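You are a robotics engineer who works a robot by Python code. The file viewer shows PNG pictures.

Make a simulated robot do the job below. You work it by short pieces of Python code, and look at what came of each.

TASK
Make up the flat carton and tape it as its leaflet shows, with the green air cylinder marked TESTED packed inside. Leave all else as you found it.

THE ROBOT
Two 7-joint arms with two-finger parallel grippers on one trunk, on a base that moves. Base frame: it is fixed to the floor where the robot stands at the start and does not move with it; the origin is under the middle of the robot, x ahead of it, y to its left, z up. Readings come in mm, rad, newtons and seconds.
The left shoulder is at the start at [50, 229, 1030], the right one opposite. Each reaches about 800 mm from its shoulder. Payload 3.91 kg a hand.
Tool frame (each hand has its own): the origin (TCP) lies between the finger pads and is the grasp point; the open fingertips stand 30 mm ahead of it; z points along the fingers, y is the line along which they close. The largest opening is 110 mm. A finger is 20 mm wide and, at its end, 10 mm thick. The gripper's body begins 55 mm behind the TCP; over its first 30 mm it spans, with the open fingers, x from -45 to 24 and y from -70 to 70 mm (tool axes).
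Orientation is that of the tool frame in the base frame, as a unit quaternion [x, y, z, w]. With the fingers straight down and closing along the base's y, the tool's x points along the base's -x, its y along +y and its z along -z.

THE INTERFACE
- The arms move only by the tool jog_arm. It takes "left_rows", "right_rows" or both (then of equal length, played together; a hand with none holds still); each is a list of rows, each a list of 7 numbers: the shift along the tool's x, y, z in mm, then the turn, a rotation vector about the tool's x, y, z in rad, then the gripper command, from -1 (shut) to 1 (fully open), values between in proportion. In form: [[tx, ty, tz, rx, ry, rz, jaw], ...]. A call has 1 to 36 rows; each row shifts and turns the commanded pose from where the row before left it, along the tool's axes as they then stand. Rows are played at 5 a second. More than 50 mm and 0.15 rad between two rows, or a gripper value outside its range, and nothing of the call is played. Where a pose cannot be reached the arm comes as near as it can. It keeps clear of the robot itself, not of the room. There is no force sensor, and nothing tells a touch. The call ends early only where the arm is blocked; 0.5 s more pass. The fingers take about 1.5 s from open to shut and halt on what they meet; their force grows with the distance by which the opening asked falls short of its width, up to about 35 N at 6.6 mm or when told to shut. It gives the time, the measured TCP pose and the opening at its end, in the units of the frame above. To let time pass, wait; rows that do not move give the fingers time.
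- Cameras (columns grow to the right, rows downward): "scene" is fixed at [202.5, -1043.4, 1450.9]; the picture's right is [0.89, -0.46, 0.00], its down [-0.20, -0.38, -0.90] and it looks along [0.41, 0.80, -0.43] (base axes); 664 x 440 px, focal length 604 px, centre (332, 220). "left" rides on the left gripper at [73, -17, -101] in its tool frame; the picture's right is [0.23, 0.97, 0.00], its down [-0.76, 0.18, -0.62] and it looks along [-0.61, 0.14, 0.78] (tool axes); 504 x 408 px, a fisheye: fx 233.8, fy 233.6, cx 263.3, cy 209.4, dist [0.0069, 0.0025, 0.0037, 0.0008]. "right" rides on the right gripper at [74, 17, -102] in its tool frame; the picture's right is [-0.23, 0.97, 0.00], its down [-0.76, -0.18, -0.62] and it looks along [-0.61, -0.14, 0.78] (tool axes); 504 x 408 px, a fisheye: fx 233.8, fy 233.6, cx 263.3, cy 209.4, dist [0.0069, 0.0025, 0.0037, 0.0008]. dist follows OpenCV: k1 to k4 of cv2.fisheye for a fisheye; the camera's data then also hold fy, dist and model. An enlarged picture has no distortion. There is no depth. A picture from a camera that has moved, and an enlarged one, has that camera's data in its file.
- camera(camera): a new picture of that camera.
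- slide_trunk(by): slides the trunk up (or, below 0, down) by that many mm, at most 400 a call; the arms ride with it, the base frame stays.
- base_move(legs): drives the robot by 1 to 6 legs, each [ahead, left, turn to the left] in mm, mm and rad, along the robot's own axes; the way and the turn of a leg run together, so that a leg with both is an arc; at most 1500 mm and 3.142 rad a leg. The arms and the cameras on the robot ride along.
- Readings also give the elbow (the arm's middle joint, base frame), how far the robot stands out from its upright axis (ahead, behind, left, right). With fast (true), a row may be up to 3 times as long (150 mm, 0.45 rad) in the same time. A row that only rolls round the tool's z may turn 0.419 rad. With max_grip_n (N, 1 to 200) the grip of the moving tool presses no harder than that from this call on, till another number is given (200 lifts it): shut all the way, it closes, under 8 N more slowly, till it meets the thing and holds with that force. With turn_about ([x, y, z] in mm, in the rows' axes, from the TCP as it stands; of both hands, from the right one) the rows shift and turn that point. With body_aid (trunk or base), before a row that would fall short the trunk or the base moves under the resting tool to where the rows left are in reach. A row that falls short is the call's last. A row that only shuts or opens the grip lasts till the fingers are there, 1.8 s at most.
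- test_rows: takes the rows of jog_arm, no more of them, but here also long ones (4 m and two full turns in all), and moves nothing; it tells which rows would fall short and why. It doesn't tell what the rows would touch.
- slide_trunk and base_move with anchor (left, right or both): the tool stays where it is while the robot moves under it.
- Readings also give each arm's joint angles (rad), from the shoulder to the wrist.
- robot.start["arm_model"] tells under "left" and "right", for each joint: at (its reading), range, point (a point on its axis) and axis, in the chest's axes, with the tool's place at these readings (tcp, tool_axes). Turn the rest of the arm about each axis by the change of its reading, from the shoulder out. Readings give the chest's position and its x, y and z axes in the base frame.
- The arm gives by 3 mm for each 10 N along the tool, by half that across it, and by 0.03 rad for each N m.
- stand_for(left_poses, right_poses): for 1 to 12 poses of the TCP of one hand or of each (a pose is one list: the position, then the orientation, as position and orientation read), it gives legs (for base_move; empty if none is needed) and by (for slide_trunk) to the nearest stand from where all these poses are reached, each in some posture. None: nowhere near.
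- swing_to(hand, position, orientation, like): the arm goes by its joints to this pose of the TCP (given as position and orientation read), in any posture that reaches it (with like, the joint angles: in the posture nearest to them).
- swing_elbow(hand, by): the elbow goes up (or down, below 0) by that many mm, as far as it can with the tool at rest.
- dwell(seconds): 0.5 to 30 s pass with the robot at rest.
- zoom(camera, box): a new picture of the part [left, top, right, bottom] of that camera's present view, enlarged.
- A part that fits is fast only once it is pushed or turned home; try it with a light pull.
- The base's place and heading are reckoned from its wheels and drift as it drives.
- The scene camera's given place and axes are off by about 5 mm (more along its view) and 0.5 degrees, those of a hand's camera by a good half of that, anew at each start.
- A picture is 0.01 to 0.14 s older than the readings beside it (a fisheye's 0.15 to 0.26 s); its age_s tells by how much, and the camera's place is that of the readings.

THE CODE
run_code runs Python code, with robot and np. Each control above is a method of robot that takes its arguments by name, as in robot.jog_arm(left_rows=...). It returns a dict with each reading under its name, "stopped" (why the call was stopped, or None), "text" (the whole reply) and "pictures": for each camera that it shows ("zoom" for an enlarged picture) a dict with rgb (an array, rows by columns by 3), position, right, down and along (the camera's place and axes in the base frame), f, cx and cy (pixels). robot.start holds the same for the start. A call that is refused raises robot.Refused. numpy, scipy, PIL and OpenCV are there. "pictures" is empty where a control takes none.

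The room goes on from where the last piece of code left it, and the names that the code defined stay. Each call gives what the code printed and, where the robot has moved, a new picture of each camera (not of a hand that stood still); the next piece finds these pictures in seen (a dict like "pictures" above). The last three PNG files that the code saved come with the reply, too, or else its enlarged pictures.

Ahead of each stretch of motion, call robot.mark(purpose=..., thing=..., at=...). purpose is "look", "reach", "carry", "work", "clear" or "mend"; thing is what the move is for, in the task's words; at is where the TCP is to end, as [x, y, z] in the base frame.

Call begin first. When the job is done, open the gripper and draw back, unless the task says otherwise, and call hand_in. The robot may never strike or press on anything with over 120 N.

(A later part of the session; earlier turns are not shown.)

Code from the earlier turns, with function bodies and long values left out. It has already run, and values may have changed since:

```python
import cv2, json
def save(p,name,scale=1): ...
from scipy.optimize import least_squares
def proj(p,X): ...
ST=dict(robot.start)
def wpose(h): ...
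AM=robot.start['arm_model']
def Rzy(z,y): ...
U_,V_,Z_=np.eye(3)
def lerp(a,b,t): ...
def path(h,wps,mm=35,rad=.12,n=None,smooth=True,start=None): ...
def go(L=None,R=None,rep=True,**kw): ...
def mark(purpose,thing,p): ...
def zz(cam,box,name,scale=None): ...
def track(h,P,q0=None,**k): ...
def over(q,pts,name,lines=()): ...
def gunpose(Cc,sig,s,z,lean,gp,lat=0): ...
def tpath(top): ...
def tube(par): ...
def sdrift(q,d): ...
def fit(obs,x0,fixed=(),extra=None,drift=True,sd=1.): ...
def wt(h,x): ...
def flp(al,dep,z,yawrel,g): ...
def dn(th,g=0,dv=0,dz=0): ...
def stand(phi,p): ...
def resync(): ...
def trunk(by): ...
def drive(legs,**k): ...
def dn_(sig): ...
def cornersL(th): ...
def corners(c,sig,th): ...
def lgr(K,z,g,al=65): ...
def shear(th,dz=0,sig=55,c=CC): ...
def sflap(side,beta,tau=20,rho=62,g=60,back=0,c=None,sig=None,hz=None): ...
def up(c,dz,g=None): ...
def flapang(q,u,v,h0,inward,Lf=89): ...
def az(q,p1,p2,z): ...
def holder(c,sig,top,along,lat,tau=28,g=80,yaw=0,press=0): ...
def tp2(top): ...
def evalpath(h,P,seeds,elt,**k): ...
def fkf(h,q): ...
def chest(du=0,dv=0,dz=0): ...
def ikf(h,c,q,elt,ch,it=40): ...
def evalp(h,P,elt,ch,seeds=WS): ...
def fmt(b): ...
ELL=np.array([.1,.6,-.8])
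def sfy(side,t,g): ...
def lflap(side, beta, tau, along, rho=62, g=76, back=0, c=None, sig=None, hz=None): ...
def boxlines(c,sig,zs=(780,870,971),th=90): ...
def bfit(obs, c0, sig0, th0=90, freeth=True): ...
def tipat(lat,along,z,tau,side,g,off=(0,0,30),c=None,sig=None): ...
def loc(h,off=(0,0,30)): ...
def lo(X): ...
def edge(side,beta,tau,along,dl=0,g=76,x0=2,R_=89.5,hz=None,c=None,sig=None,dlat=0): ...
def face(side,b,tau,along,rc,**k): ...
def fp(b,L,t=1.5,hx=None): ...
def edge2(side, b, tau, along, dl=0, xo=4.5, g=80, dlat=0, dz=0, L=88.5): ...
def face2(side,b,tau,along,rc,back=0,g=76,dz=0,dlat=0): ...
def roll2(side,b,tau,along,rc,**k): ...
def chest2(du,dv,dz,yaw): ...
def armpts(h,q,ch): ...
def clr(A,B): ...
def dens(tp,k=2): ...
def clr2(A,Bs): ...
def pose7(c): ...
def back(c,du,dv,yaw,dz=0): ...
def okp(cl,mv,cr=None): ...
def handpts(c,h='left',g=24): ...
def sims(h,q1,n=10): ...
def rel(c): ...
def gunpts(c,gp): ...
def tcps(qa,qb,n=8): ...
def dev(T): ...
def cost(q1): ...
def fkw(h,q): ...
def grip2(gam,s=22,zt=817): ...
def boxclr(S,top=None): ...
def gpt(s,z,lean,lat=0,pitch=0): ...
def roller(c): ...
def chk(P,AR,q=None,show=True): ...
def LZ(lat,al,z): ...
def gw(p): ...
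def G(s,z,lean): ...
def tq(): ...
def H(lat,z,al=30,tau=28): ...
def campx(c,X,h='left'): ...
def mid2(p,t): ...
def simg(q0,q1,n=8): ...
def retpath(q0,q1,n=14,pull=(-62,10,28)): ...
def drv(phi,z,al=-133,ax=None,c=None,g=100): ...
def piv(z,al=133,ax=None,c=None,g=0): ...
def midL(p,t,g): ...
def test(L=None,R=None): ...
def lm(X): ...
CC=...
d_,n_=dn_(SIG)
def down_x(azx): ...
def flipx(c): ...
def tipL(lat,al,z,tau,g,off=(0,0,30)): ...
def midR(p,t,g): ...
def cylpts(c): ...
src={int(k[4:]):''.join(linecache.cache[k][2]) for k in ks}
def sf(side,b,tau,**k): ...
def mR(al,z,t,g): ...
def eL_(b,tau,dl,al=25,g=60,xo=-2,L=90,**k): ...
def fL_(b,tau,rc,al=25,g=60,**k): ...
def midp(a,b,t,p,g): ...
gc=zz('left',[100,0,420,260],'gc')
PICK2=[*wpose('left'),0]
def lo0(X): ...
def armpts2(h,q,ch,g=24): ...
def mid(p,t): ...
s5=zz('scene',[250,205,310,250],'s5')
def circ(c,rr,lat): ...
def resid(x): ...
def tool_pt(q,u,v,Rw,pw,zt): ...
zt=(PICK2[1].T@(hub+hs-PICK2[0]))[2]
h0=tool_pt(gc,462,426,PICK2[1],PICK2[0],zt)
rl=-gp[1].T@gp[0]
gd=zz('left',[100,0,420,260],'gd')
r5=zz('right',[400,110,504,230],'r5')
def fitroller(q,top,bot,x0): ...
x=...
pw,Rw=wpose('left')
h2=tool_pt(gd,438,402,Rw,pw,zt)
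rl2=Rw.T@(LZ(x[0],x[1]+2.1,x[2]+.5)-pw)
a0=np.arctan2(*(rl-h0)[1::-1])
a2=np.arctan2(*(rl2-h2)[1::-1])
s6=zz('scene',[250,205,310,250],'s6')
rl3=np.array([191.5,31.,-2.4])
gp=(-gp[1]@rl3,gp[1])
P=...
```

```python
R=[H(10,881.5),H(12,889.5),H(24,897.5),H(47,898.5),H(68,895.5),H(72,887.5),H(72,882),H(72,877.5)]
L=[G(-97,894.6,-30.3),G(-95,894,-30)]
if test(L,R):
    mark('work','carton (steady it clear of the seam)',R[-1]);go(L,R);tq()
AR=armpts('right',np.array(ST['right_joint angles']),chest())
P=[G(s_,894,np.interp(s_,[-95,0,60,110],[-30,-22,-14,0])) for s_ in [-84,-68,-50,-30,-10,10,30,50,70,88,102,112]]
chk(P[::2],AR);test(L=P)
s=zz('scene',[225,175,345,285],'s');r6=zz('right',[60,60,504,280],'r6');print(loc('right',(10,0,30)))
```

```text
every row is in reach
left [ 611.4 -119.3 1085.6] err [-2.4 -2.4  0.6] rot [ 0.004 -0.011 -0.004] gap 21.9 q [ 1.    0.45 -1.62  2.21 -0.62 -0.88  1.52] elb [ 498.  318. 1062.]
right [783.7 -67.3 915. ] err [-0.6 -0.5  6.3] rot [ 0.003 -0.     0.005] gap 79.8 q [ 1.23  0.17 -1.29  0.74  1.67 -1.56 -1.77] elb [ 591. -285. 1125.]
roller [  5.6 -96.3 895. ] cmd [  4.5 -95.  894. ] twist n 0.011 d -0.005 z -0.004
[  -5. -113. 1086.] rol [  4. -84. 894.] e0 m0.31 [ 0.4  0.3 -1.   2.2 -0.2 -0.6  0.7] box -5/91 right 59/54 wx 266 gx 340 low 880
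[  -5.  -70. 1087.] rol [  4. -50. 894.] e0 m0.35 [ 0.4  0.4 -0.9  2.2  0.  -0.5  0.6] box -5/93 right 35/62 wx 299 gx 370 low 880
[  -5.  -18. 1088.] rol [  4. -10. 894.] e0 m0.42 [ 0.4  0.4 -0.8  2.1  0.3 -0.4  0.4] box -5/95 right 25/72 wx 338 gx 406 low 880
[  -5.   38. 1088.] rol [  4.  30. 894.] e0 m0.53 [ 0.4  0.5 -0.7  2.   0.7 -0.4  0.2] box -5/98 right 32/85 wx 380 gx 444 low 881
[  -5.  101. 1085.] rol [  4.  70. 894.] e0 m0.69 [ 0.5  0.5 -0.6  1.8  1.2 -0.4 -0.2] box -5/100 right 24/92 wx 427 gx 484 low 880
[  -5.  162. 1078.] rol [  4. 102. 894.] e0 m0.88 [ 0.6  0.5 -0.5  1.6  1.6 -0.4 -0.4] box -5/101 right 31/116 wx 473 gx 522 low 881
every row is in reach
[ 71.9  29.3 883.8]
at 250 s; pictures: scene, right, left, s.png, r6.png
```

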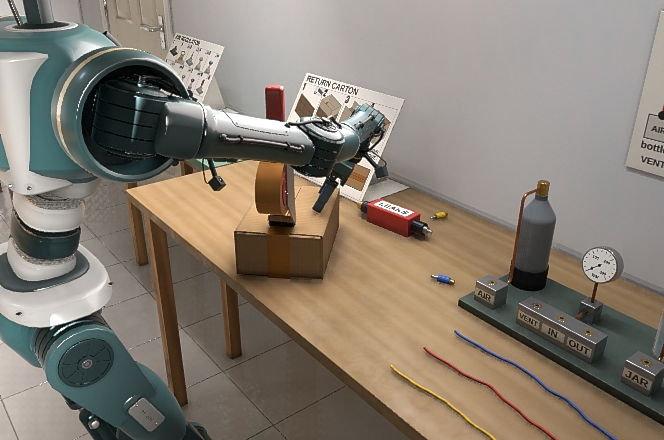

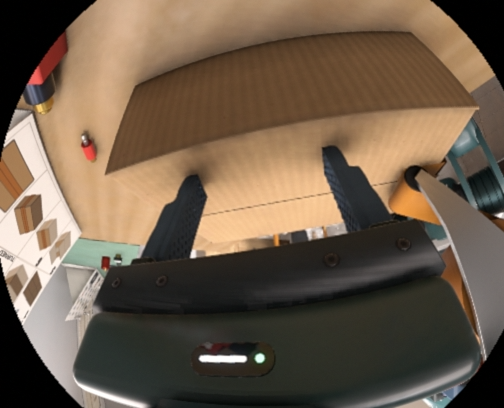

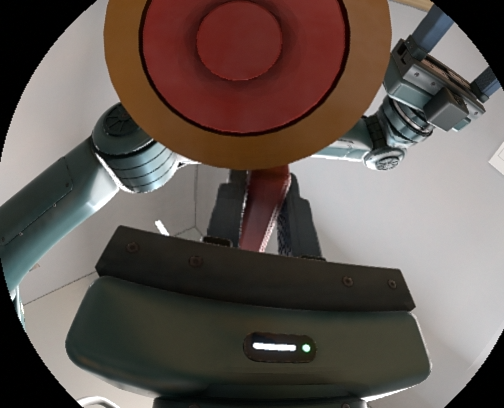

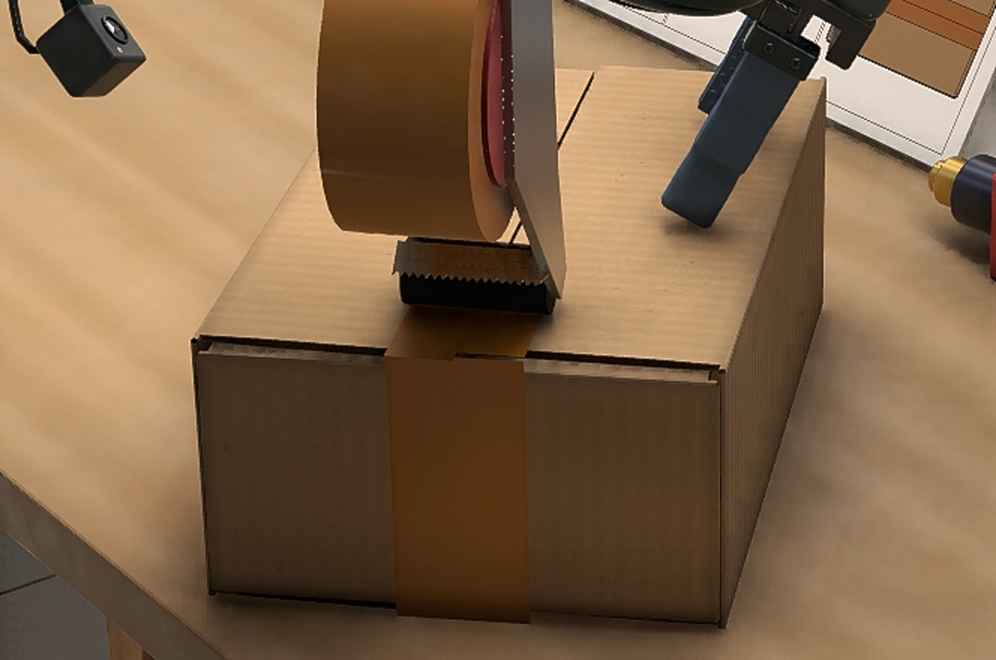

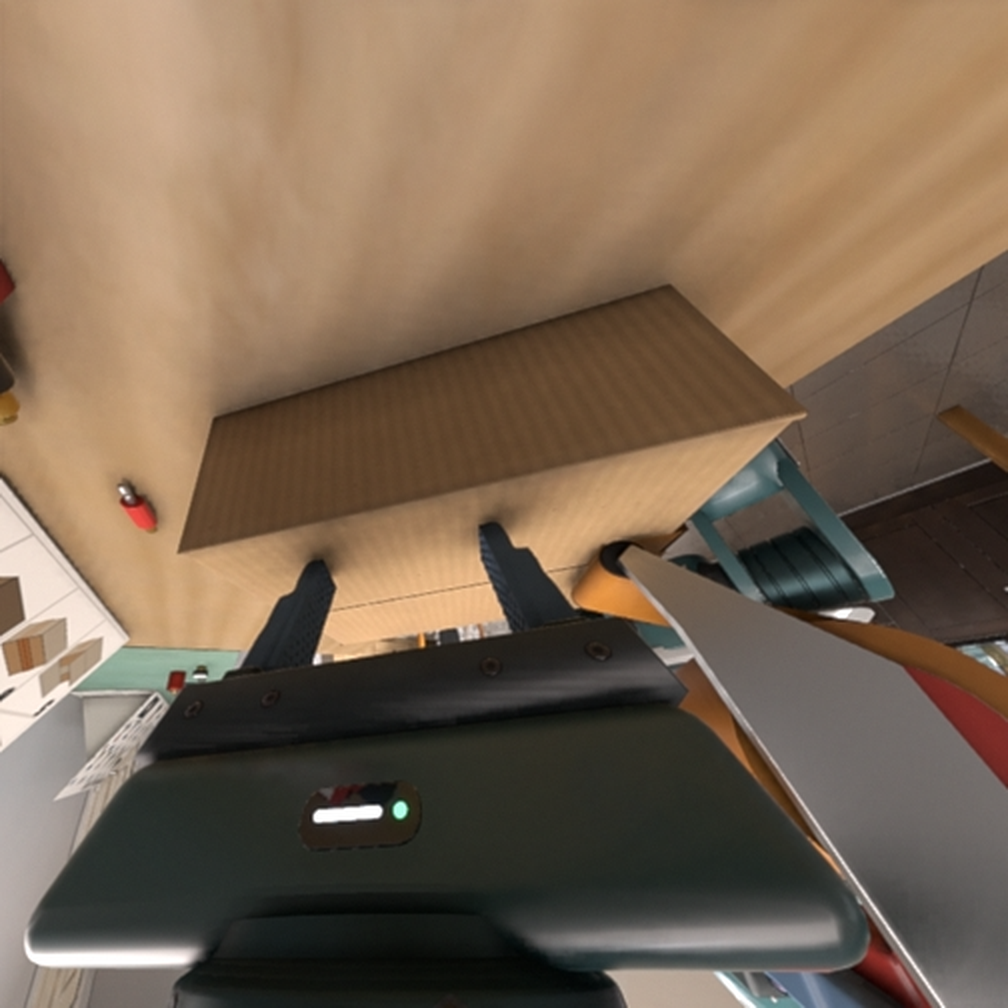

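```python
P=[G(s_,np.interp(s_,[-95,-60,70,112],[894,892.8,892.8,893.5]),np.interp(s_,[-95,0,60,110],[-30,-22,-14,0])) for s_ in [-85,-70,-52,-32,-12,8,28,48,68,86,100,110]]
if test(L=P):
    mark('work','tape (roll it along the seam)',P[-1]);go(L=P);tq()
s=zz('scene',[225,150,365,285],'s');r6=zz('right',[60,110,260,280],'r6')
over(r6,[gw([0,0,26]),gw([0,0,-26])],'r6');print(src[144])
```

```text
every row is in reach
left [ 829.9   92.8 1077.7] err [-3.3 -2.   2.6] rot [-0.006  0.001 -0.   ] gap 21.9 q [ 0.82  0.7  -0.96  1.58 -0.57  0.15  2.13] elb [ 442.  386. 1060.]
right [783.7 -67.2 914.9] err [-0.5 -0.4  6.2] rot [0.002 0.    0.006] gap 79.8 q [ 1.23  0.17 -1.29  0.74  1.67 -1.56 -1.77] elb [ 593. -285. 1122.]
roller [  4.2 105.4 896.4] cmd [  4.5 110.  893.5] twist n -0.005 d -0.003 z -0.000
PA=[G(122,981,4),G(131,980.5,8),G(136,978,11),G(139,974,14),G(139.3,967,17),G(139.3,957,20),G(139.3,944,23),G(139.3,929,25),G(139.3,914,26),G(139.3,902,26)]
PB=[G(139.3,901,22),G(139.5,901,18),G(140,901,14),G(140,901,11),G(140,901,8)]
test(L=PA+PB);chk((PA+PB)[::2],AR)
q=track('left',PA+PB)
at 253 s; pictures: scene, left, s.png, r6.png
```

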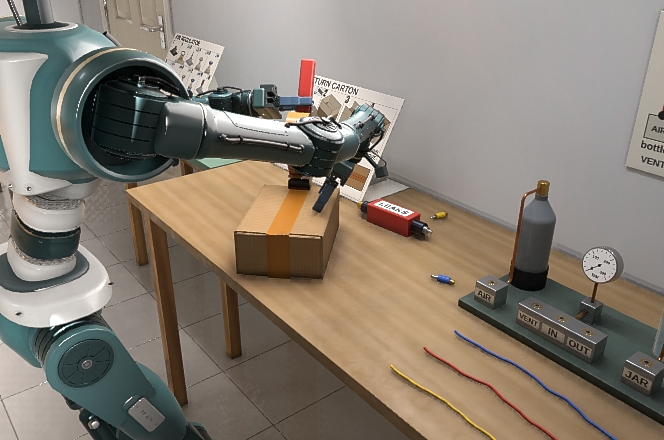

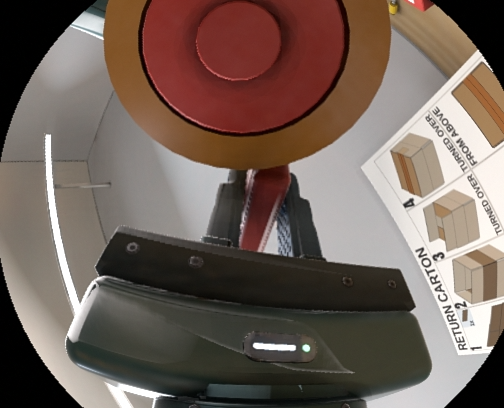

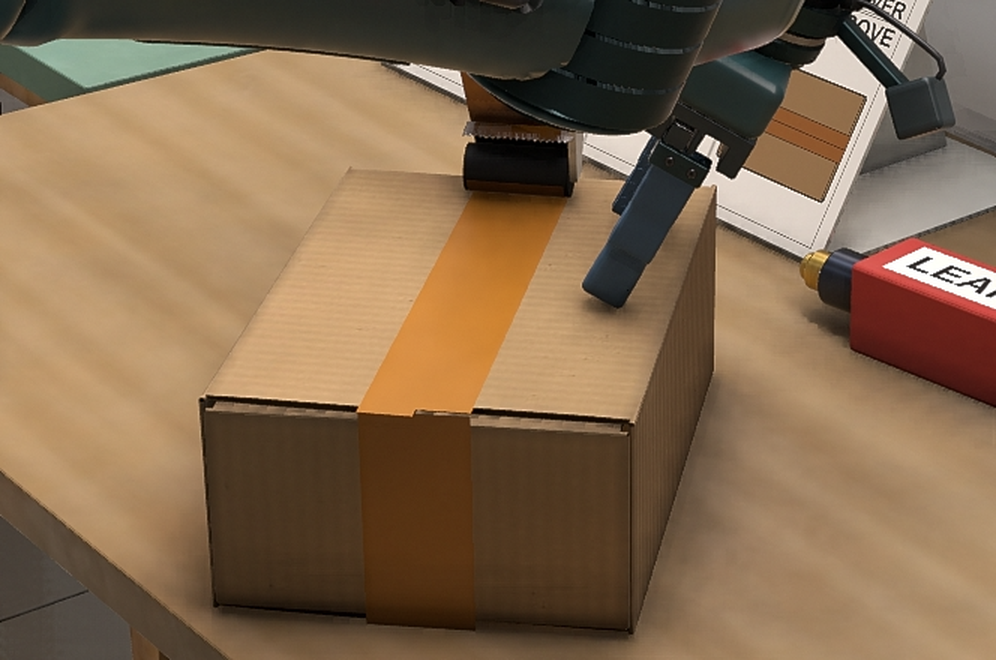

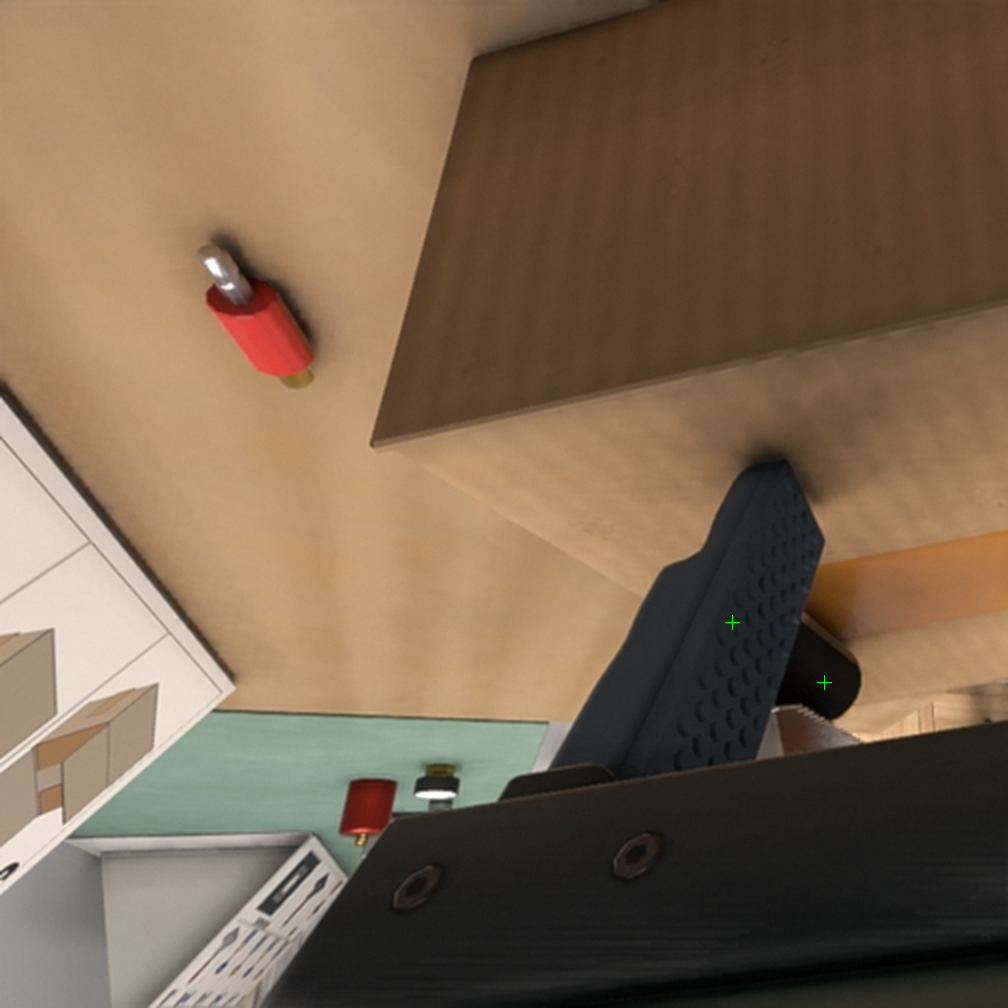

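```python
PA=[G(121,893.5,4),G(130,893,8),G(136,890.5,11.5),G(138.5,886,15),G(138.5,880,19),G(138,874,23)]
PB=[G(137.5,z_,l_) for z_,l_ in((865,25.5),(855,26),(845,26),(835,26),(829,26))]
PC=[G(137.5,828.5,20),G(137.5,828,15),G(137.5,827.5,11),G(138,826.5,7),G(138.5,825.5,3),G(138.5,821.5,3),G(139,818.5,3.5)]
ok=test(L=PA+PB+PC);q=track('left',PA+PB+PC);print(np.array(AM['left']['range']).round(2).tolist())
if ok:
    mark('work','tape (roll it down the far end wall)',PB[-1]);go(L=PA,R=[H(72,876)]);tq()
s=zz('scene',[245,130,365,230],'s');r6=zz('right',[60,110,260,280],'r6')
over(r6,[gw([0,0,26]),gw([0,0,-26])],'r6')
```

```text
every row is in reach
track err 0.0 min margin 0.77 [ 0.69  0.54 -0.79  1.23 -0.5   0.44  1.89] elbow [ 440.  343. 1017.]
[[-1.15, 2.97], [-0.4, 2.57], [-2.57, 2.57], [0.03, 2.51], [-2.86, 2.86], [-2.01, 2.01], [-3.0, 3.0]]
left [ 899.7  159.6 1014.5] err [-0.8 -0.2 -0.4] rot [ 0.029 -0.015  0.007] gap 21.9 q [ 0.84  0.53 -0.83  1.04 -0.48  0.53  2.25] elb [ 470.  342. 1046.]
right [783.8 -67.2 914.9] err [-0.4 -0.5  7.7] rot [0.004 0.001 0.005] gap 79.8 q [ 1.23  0.17 -1.29  0.73  1.67 -1.56 -1.77] elb [ 589. -285. 1119.]
roller [  3.5 141.7 869.5] cmd [  4.5 138.  874. ] twist n 0.031 d 0.011 z 0.007
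at 254 s; pictures: scene, left, s.png, r6.png
```

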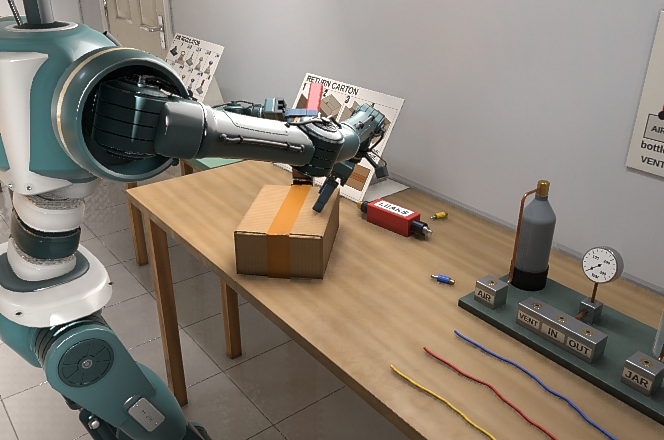

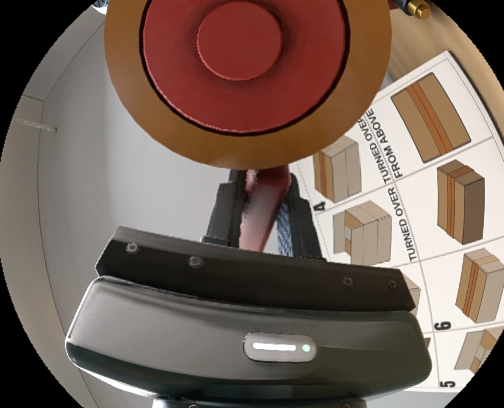

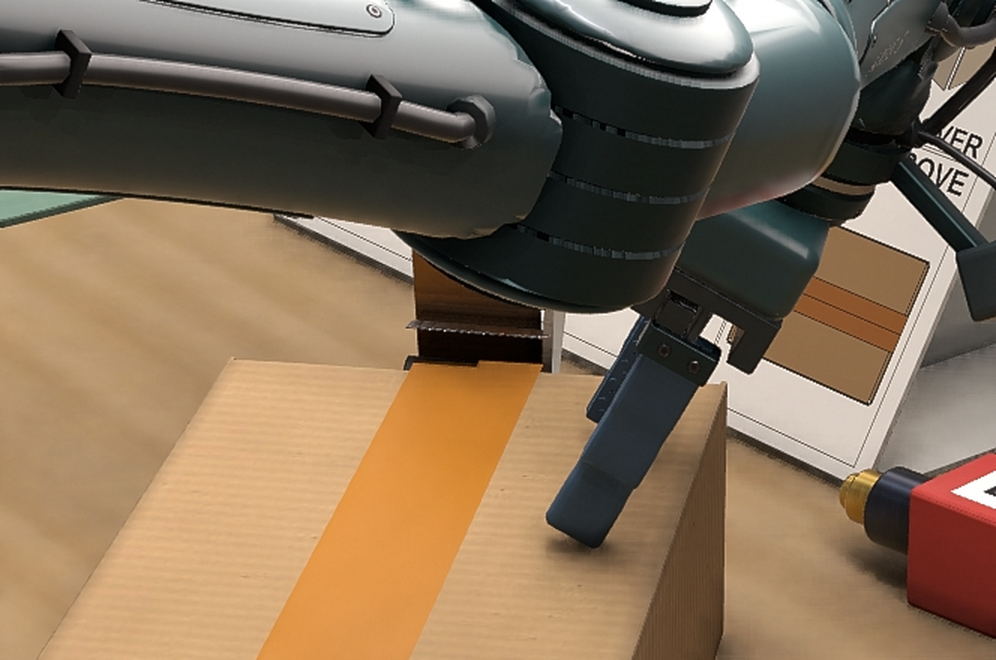

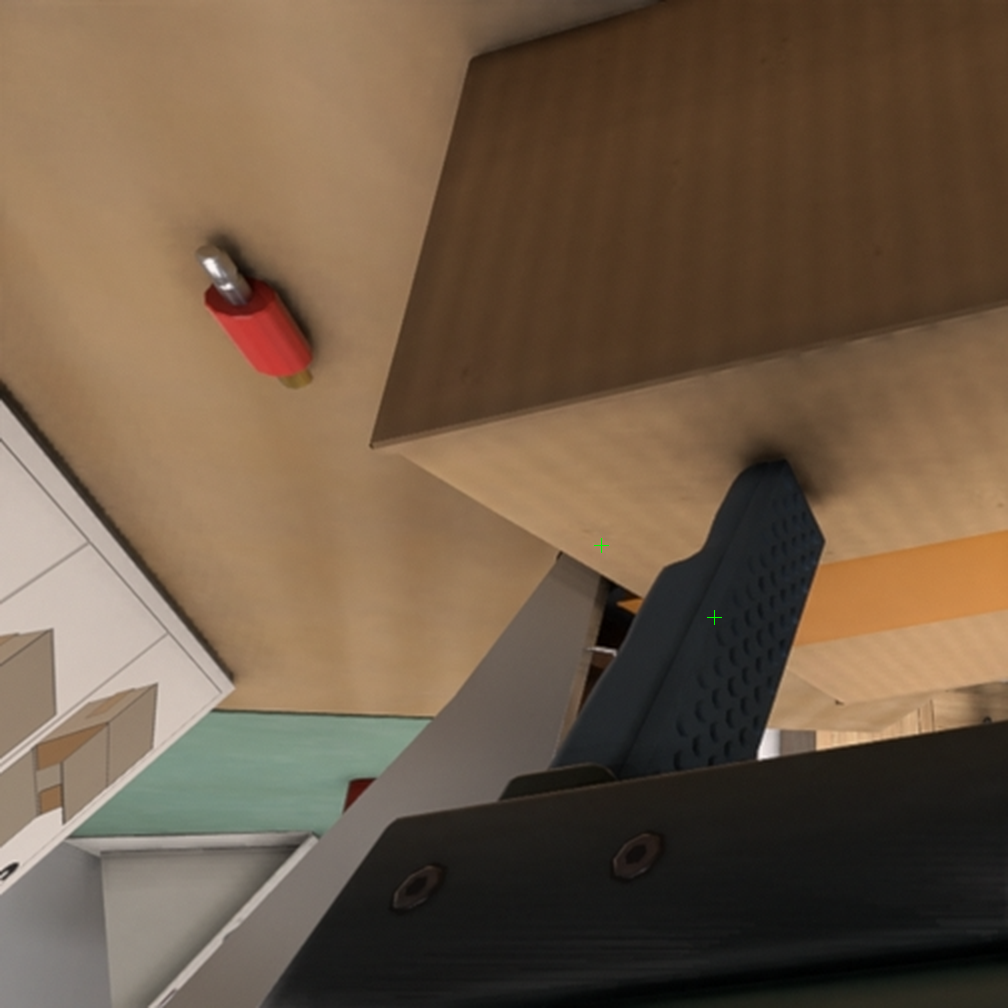

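```python
PB=[G(138,z_,l_) for z_,l_ in((866,25.5),(856,26),(846,26),(837,26),(831.5,26))]
go(L=PB);tq()
PC=[G(138,830.5,20),G(138,830,15),G(138,829.5,11),G(138.5,828.5,7),G(139,827.5,3),G(139,823.5,3),G(139.5,821,3.5)]
mark('work','tape (cut it with the blade)',PC[-1])
go(L=PC);tq()
s=zz('scene',[245,130,365,230],'s');r6=zz('right',[60,110,260,280],'r6')
```

```text
left [904.3 165.8 964.3] err [-1.3  1.  -0.9] rot [ 0.027 -0.017 -0.001] gap 21.9 q [ 0.82  0.43 -0.79  0.82 -0.44  0.67  2.14] elb [ 478.  310. 1033.]
right [783.8 -67.2 914.9] err [-0.4 -0.5  7.7] rot [0.006 0.003 0.007] gap 79.8 q [ 1.23  0.17 -1.29  0.73  1.67 -1.56 -1.77] elb [ 589. -285. 1119.]
roller [  1.7 141.9 826.2] cmd [  4.5 138.  831.5] twist n 0.031 d 0.008 z -0.001
left [ 863.7  125.5 1007.7] err [1.5 2.5 9.5] rot [ 0.013 -0.028  0.017] gap 21.9 q [ 0.69  0.53 -0.75  1.25 -0.55  0.42  1.92] elb [ 439.  342. 1019.]
right [783.7 -67.2 914.9] err [-0.5 -0.4  7.7] rot [ 0.003 -0.     0.005] gap 79.8 q [ 1.23  0.17 -1.29  0.73  1.67 -1.56 -1.77] elb [ 593. -284. 1126.]
roller [  6.7 147.6 828.4] cmd [  4.5 139.5 821. ] twist n 0.029 d -0.010 z 0.017
at 257 s; pictures: scene, left, s.png, r6.png
```

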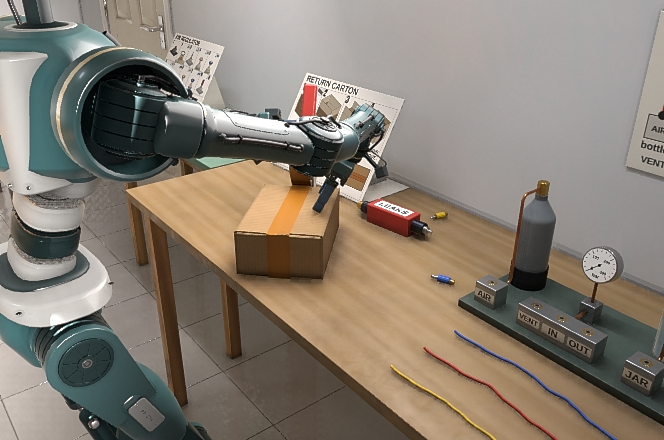

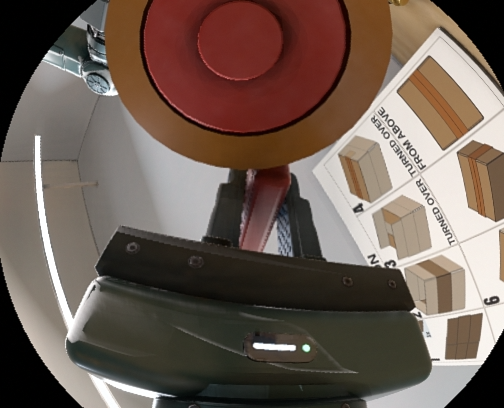

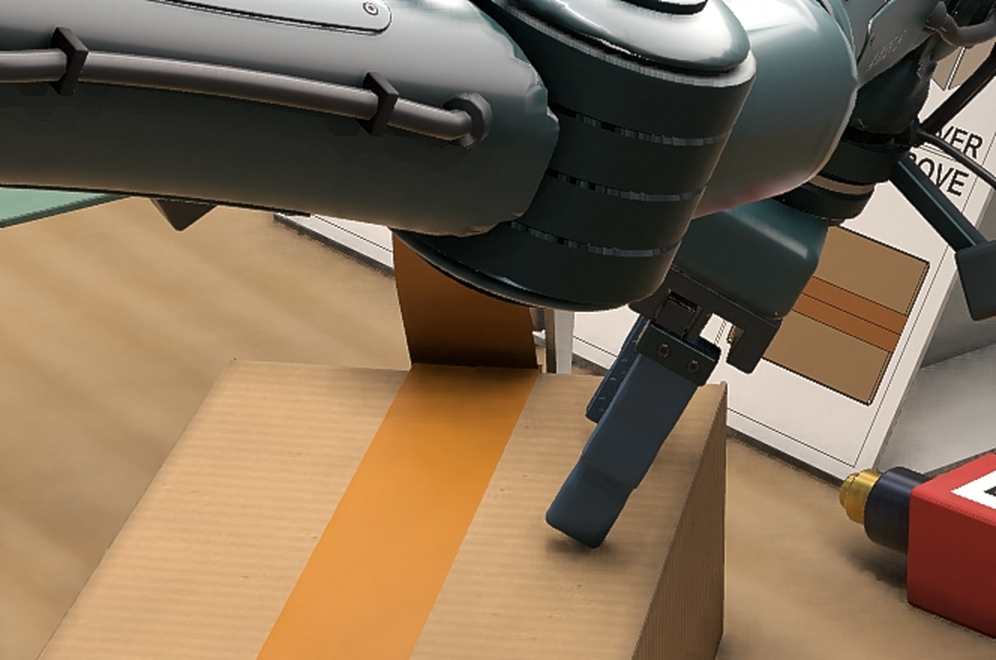

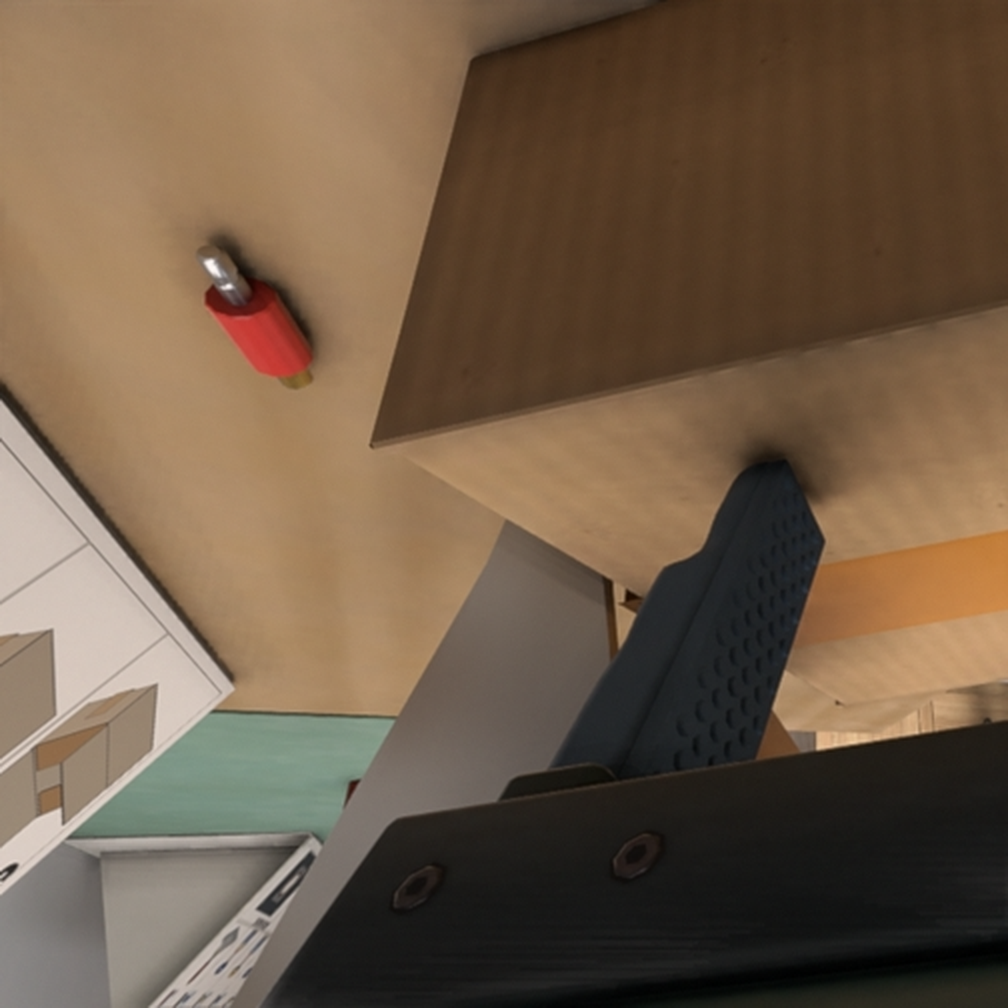

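```python
P=[G(144,826,4),G(152,830,6),G(156,842,7),G(157,865,8),G(157,888,8),G(157,905,8)]
if test(L=P):
    mark('clear','tape gun (lift it off the end wall)',P[-1]);go(L=P);tq()
s=zz('scene',[275,150,345,205],'s');r6=zz('right',[60,110,260,280],'r6')
```

```text
every row is in reach
left [ 881.5  141.1 1078.3] err [-3.2 -3.5  2.8] rot [ 0.004 -0.007 -0.006] gap 21.9 q [ 0.9   0.64 -0.91  1.28 -0.52  0.38  2.19] elb [ 462.  369. 1068.]
right [783.8 -67.2 914.9] err [-0.4 -0.5  7.7] rot [0.004 0.001 0.005] gap 79.8 q [ 1.23  0.17 -1.29  0.73  1.67 -1.56 -1.77] elb [ 591. -284. 1122.]
roller [  4.6 153.6 907.1] cmd [  4.5 157.  905. ] twist n 0.008 d -0.002 z -0.006
at 259 s; pictures: scene, left, s.png, r6.png
```

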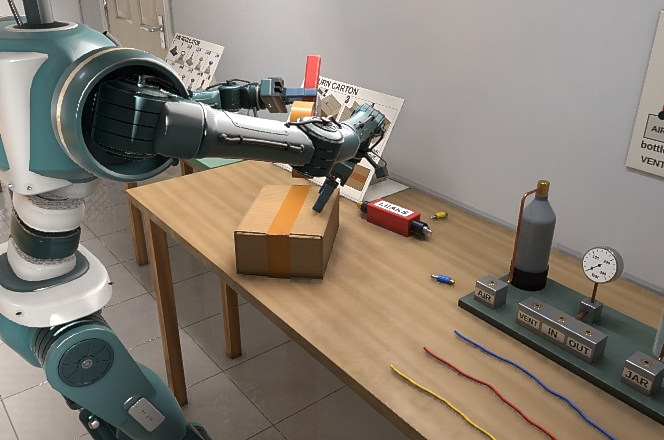

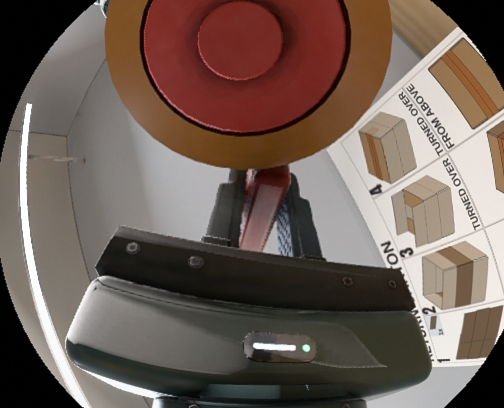

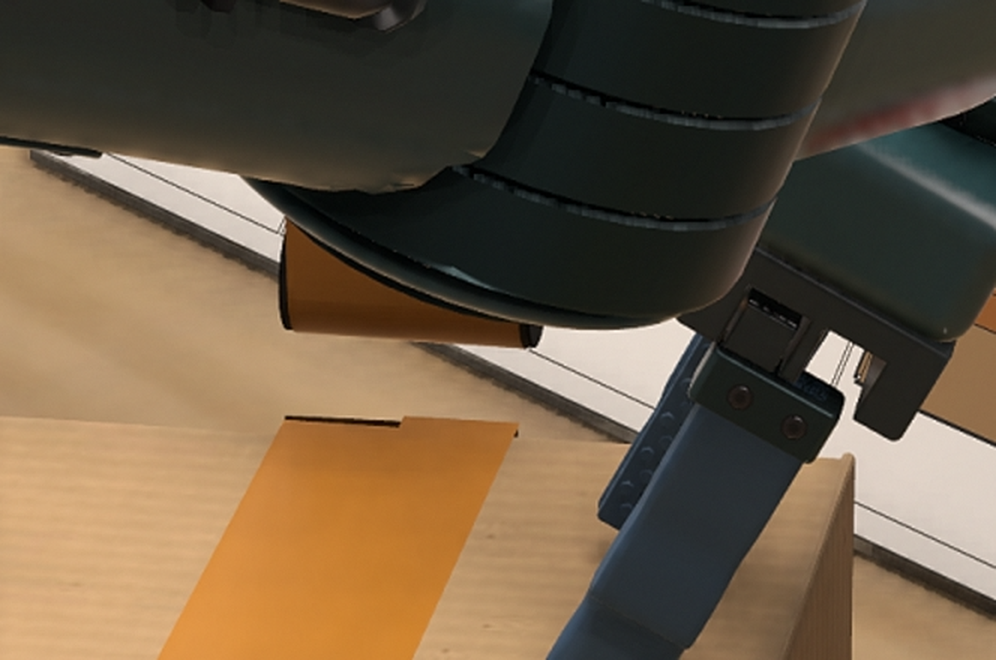

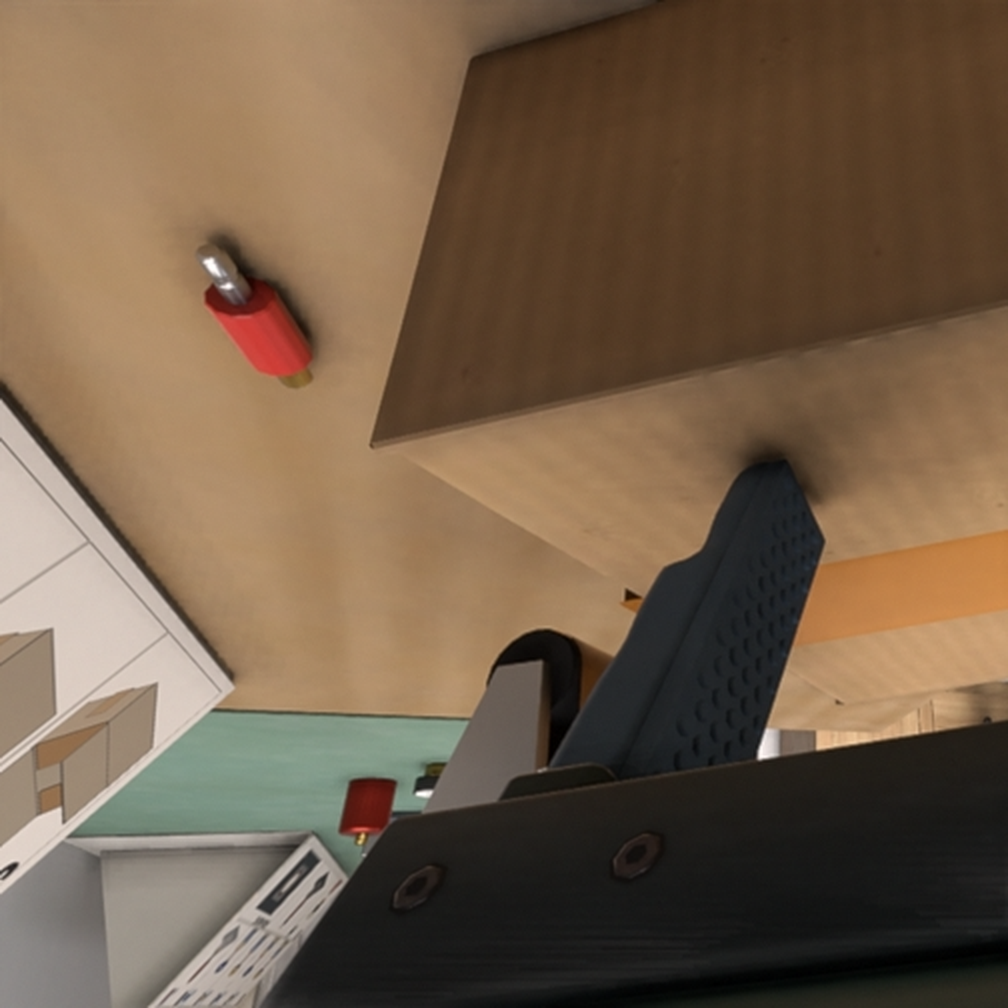

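```python
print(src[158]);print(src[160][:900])
ge=zz('left',[100,0,420,260],'ge')
def core(q,Rw,pw):
    im=q['rgb'].astype(float);R_,G_,B_=im[...,0],im[...,1],im[...,2]
    m=((R_>1.35*G_)&(B_>0.78*G_)&(R_>50)).astype(np.uint8);m[690:]=0
    m=cv2.morphologyEx(m,cv2.MORPH_OPEN,np.ones((9,9),np.uint8));m=cv2.morphologyEx(m,cv2.MORPH_CLOSE,np.ones((9,9),np.uint8))
    cs,_=cv2.findContours(m,cv2.RETR_EXTERNAL,cv2.CHAIN_APPROX_NONE);c=max(cs,key=cv2.contourArea)[:,0];c=c[c[:,1]>8][::12]
    P=np.array([tool_pt(q,u,v,Rw,pw,-20.)[:2] for u,v in c])
    f=least_squares(lambda x:np.linalg.norm(P-x[:2],axis=1)-x[2],[80,-27,38],loss='soft_l1',f_scale=.3);return f.x.round(2),np.abs(f.fun).mean().round(2)
pw,Rw=wpose('left');print(core(gc,PICK2[1],PICK2[0]),core(ge,Rw,pw))
```

```text
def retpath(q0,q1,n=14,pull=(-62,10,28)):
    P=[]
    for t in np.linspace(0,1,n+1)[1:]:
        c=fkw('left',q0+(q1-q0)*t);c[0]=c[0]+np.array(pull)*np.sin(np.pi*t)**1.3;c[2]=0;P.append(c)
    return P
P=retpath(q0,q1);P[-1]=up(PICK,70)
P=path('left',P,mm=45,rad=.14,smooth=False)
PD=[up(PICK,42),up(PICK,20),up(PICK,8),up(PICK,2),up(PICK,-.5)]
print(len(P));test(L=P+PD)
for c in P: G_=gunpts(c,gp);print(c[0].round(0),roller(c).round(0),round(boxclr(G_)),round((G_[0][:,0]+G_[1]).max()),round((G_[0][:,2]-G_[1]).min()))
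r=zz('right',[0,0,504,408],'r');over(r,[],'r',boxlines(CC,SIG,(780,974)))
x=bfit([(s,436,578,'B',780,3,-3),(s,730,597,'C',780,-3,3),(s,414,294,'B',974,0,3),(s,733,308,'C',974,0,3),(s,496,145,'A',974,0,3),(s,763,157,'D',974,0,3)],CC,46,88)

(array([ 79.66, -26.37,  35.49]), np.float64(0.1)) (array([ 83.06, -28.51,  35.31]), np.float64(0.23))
at 259 s; pictures: ge.png
```

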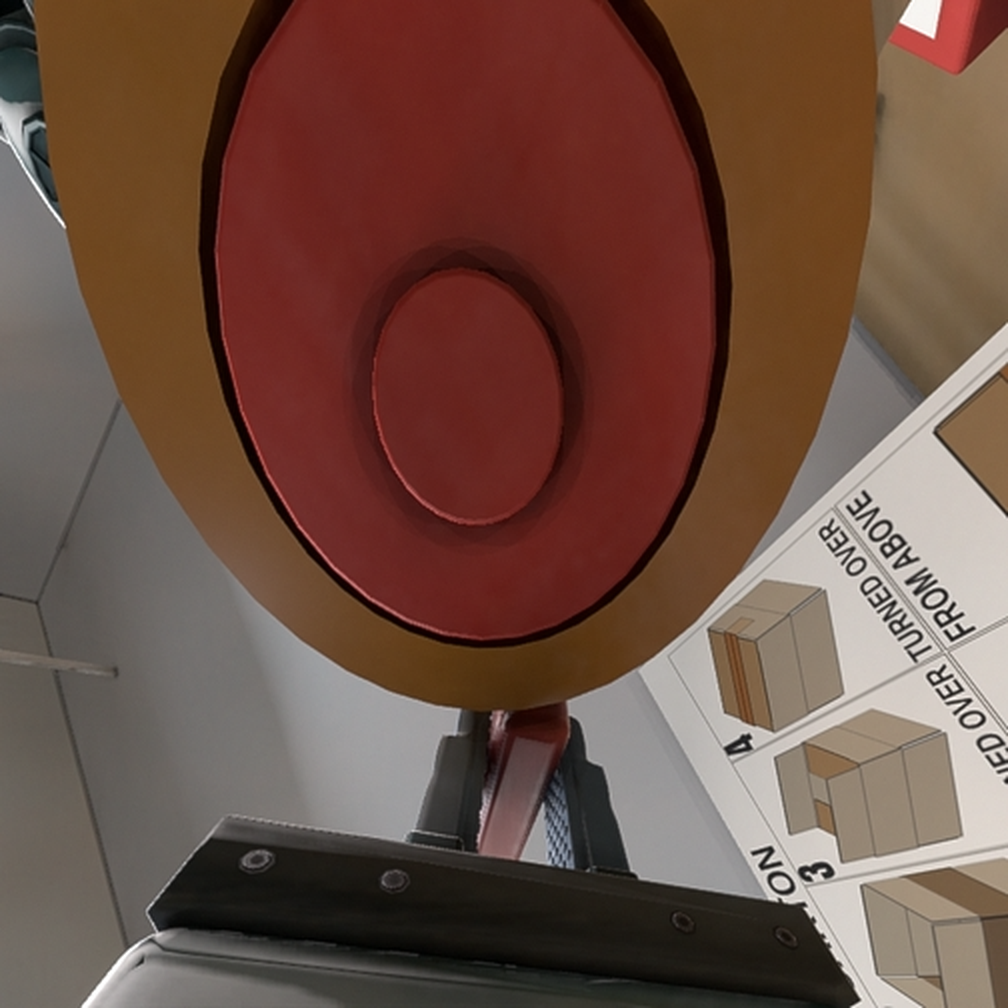

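```python
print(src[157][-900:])
PLACE=[PICK2[0]+PICK2[1]@np.array([-3.2,0.5,0])-np.array([1.6,2.3,0]),PICK2[1],0]
q0=np.array(ST['left_joint angles']);ch=chest()
tail=LZ(3,133,850)
def view(c,X):
    v=c[1].T@(X-c[0])-np.array([73,-17,-101]);x_=v@[.23,.97,0];y_=v@[-.76,.18,-.62];z_=v@[-.61,.14,.78];t=np.arctan2(np.hypot(x_,y_),z_);k=234*t/np.hypot(x_,y_)
    return np.round([263+k*x_,209+k*y_]),round(((c[0]+c[1]@[73,-17,-101])-X)@d_)
for elt in(ELL,np.array([.1,.9,-.3])):
    q1,e,el=ikf('left',up(PLACE,70),np.array([1.0,.6,-.9,1.1,1.,-1.4,.4]),elt,ch,80);print(q1.round(2),e.round(1))
    P=retpath(q0,q1,pull=(-45,0,25));P[-1]=up(PLACE,70)
    P=path('left',P,mm=42,rad=.14,smooth=False)
    PD=[up(PLACE,42),up(PLACE,20),up(PLACE,8),up(PLACE,2),up(PLACE,-1.5)]
    print(len(P));test(L=P+PD)
    for c in P: G_=gunpts(c,gp);print(c[0].round(0),roller(c).round(0),round(boxclr(G_)),round((G_[0][:,0]+G_[1]).max()),round((G_[0][:,2]-G_[1]).min()),view(c,tail))
```

```text
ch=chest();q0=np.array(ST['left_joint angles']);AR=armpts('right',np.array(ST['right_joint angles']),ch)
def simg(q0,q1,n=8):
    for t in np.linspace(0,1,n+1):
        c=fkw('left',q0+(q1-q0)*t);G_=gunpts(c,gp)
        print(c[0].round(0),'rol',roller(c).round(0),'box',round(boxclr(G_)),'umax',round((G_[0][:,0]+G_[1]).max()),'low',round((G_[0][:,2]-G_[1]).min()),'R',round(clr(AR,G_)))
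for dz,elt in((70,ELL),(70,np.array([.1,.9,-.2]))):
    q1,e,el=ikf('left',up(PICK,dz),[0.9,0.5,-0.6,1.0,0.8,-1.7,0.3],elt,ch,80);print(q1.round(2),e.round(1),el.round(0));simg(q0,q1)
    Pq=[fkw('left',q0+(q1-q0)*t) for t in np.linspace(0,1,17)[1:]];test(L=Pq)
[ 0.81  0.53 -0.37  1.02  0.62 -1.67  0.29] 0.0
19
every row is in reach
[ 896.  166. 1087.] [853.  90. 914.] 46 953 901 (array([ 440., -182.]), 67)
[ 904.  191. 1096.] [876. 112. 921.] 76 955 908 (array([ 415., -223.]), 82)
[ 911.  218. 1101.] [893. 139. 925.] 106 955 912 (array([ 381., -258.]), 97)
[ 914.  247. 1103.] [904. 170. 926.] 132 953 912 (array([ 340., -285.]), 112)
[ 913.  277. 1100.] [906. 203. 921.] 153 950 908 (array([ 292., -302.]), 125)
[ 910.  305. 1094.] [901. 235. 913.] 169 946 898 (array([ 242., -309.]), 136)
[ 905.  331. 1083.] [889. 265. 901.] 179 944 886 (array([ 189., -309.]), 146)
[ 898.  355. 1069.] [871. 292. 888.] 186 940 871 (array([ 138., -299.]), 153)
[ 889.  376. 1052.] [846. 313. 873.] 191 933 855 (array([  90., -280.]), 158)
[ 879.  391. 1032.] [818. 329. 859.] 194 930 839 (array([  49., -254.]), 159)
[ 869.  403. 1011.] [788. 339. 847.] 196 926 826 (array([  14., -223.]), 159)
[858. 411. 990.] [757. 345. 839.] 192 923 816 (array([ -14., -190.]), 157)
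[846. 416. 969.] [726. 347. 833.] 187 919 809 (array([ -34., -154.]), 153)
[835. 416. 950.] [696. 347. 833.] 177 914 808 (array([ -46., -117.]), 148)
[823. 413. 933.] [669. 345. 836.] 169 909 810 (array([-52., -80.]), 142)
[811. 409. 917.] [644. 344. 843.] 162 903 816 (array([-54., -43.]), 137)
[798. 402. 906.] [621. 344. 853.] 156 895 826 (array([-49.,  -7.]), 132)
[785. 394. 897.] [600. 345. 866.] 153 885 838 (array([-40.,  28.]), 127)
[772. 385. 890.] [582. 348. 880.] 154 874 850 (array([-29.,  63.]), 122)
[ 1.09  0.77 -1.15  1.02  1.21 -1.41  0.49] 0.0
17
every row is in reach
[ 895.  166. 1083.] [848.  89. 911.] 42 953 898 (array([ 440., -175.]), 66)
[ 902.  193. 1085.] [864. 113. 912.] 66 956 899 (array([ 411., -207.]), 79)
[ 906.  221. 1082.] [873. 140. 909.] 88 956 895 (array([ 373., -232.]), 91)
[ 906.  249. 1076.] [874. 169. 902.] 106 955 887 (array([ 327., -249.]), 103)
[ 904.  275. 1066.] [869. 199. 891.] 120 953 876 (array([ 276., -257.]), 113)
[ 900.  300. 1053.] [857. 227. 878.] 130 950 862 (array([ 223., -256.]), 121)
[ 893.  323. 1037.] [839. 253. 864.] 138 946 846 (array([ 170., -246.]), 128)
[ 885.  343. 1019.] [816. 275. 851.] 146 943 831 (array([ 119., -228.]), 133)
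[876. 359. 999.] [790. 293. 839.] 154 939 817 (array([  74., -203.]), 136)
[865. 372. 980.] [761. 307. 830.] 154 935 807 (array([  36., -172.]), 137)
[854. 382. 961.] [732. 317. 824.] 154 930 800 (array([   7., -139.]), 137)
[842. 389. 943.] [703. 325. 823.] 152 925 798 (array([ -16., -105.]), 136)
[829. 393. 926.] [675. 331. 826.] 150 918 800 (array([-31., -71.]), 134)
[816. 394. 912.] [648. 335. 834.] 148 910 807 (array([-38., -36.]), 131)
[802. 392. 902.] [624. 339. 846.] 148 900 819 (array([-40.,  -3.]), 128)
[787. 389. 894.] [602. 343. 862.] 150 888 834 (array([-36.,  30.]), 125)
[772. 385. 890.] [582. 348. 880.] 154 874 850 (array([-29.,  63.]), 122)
at 259 s; pictures: scene
```

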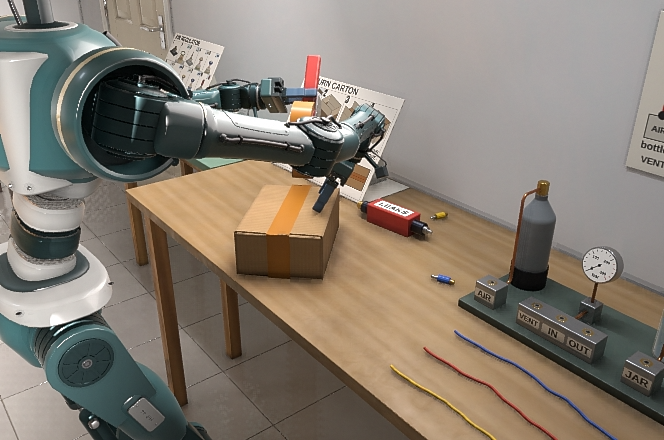

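```python
q1,e,el=ikf('left',up(PLACE,70),np.array([1.0,.6,-.9,1.1,1.,-1.4,.4]),ELL,ch,80)
P=retpath(q0,q1,pull=(-52,0,10))
for i,c in enumerate(P):
    t=(i+1)/len(P);c[0]=c[0]+[0,0,30*np.sin(np.pi*t**2)]
P[-1]=up(PLACE,70)
P=path('left',P,mm=42,rad=.14,smooth=False)
PD=[up(PLACE,42),up(PLACE,20),up(PLACE,8),up(PLACE,1),up(PLACE,-2.5)]
print([(round((gunpts(c,gp)[0][:,0]+gunpts(c,gp)[1]).max()),round((gunpts(c,gp)[0][:,2]-gunpts(c,gp)[1]).min())) for c in P])
h1=H(74,896);endR=[np.array([720.,-215,1030]),lerp(h1,[h1[0],Rzy(-Z_,-d_),80],.6)[1],80]
R=[H(72,882),H(72.5,888),h1]+path('right',[[h1[0]+[-4,-22,50],lerp(h1,endR,.3)[1],80],endR],start=h1,mm=28)
if test(P+PD,R):
    mark('carry','tape gun (back to its place)',PLACE);go(P+PD,R)
l=zz('left',[100,0,420,260],'l');s=zz('scene',[150,150,370,300],'s');sb=zz('scene',[155,130,275,220],'sb')
```

```text
[(952, 900), (953, 905), (952, 908), (949, 909), (945, 904), (940, 896), (937, 886), (934, 874), (926, 861), (923, 849), (920, 839), (917, 832), (914, 828), (910, 827), (906, 829), (900, 833), (893, 838), (884, 845), (874, 850)]
every row is in reach
left [773.8 382.  819.6] err [ 2.1 -2.8  2.5] rot [ 0.    -0.006  0.002] gap 21.9 q [ 1.13  0.7  -1.45  0.87  1.4  -1.17  0.46] elb [ 476.  384. 1112.]
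right [ 719.2 -216.8 1028.4] err [-0.8 -1.8 -1.6] rot [ 0.008  0.005 -0.001] gap 79.8 q [ 1.38  0.78 -1.3   1.62  1.65 -1.68 -1.43] elb [ 539. -459. 1179.]
at 264 s; pictures: scene, right, left, l.png, s.png, sb.png
```

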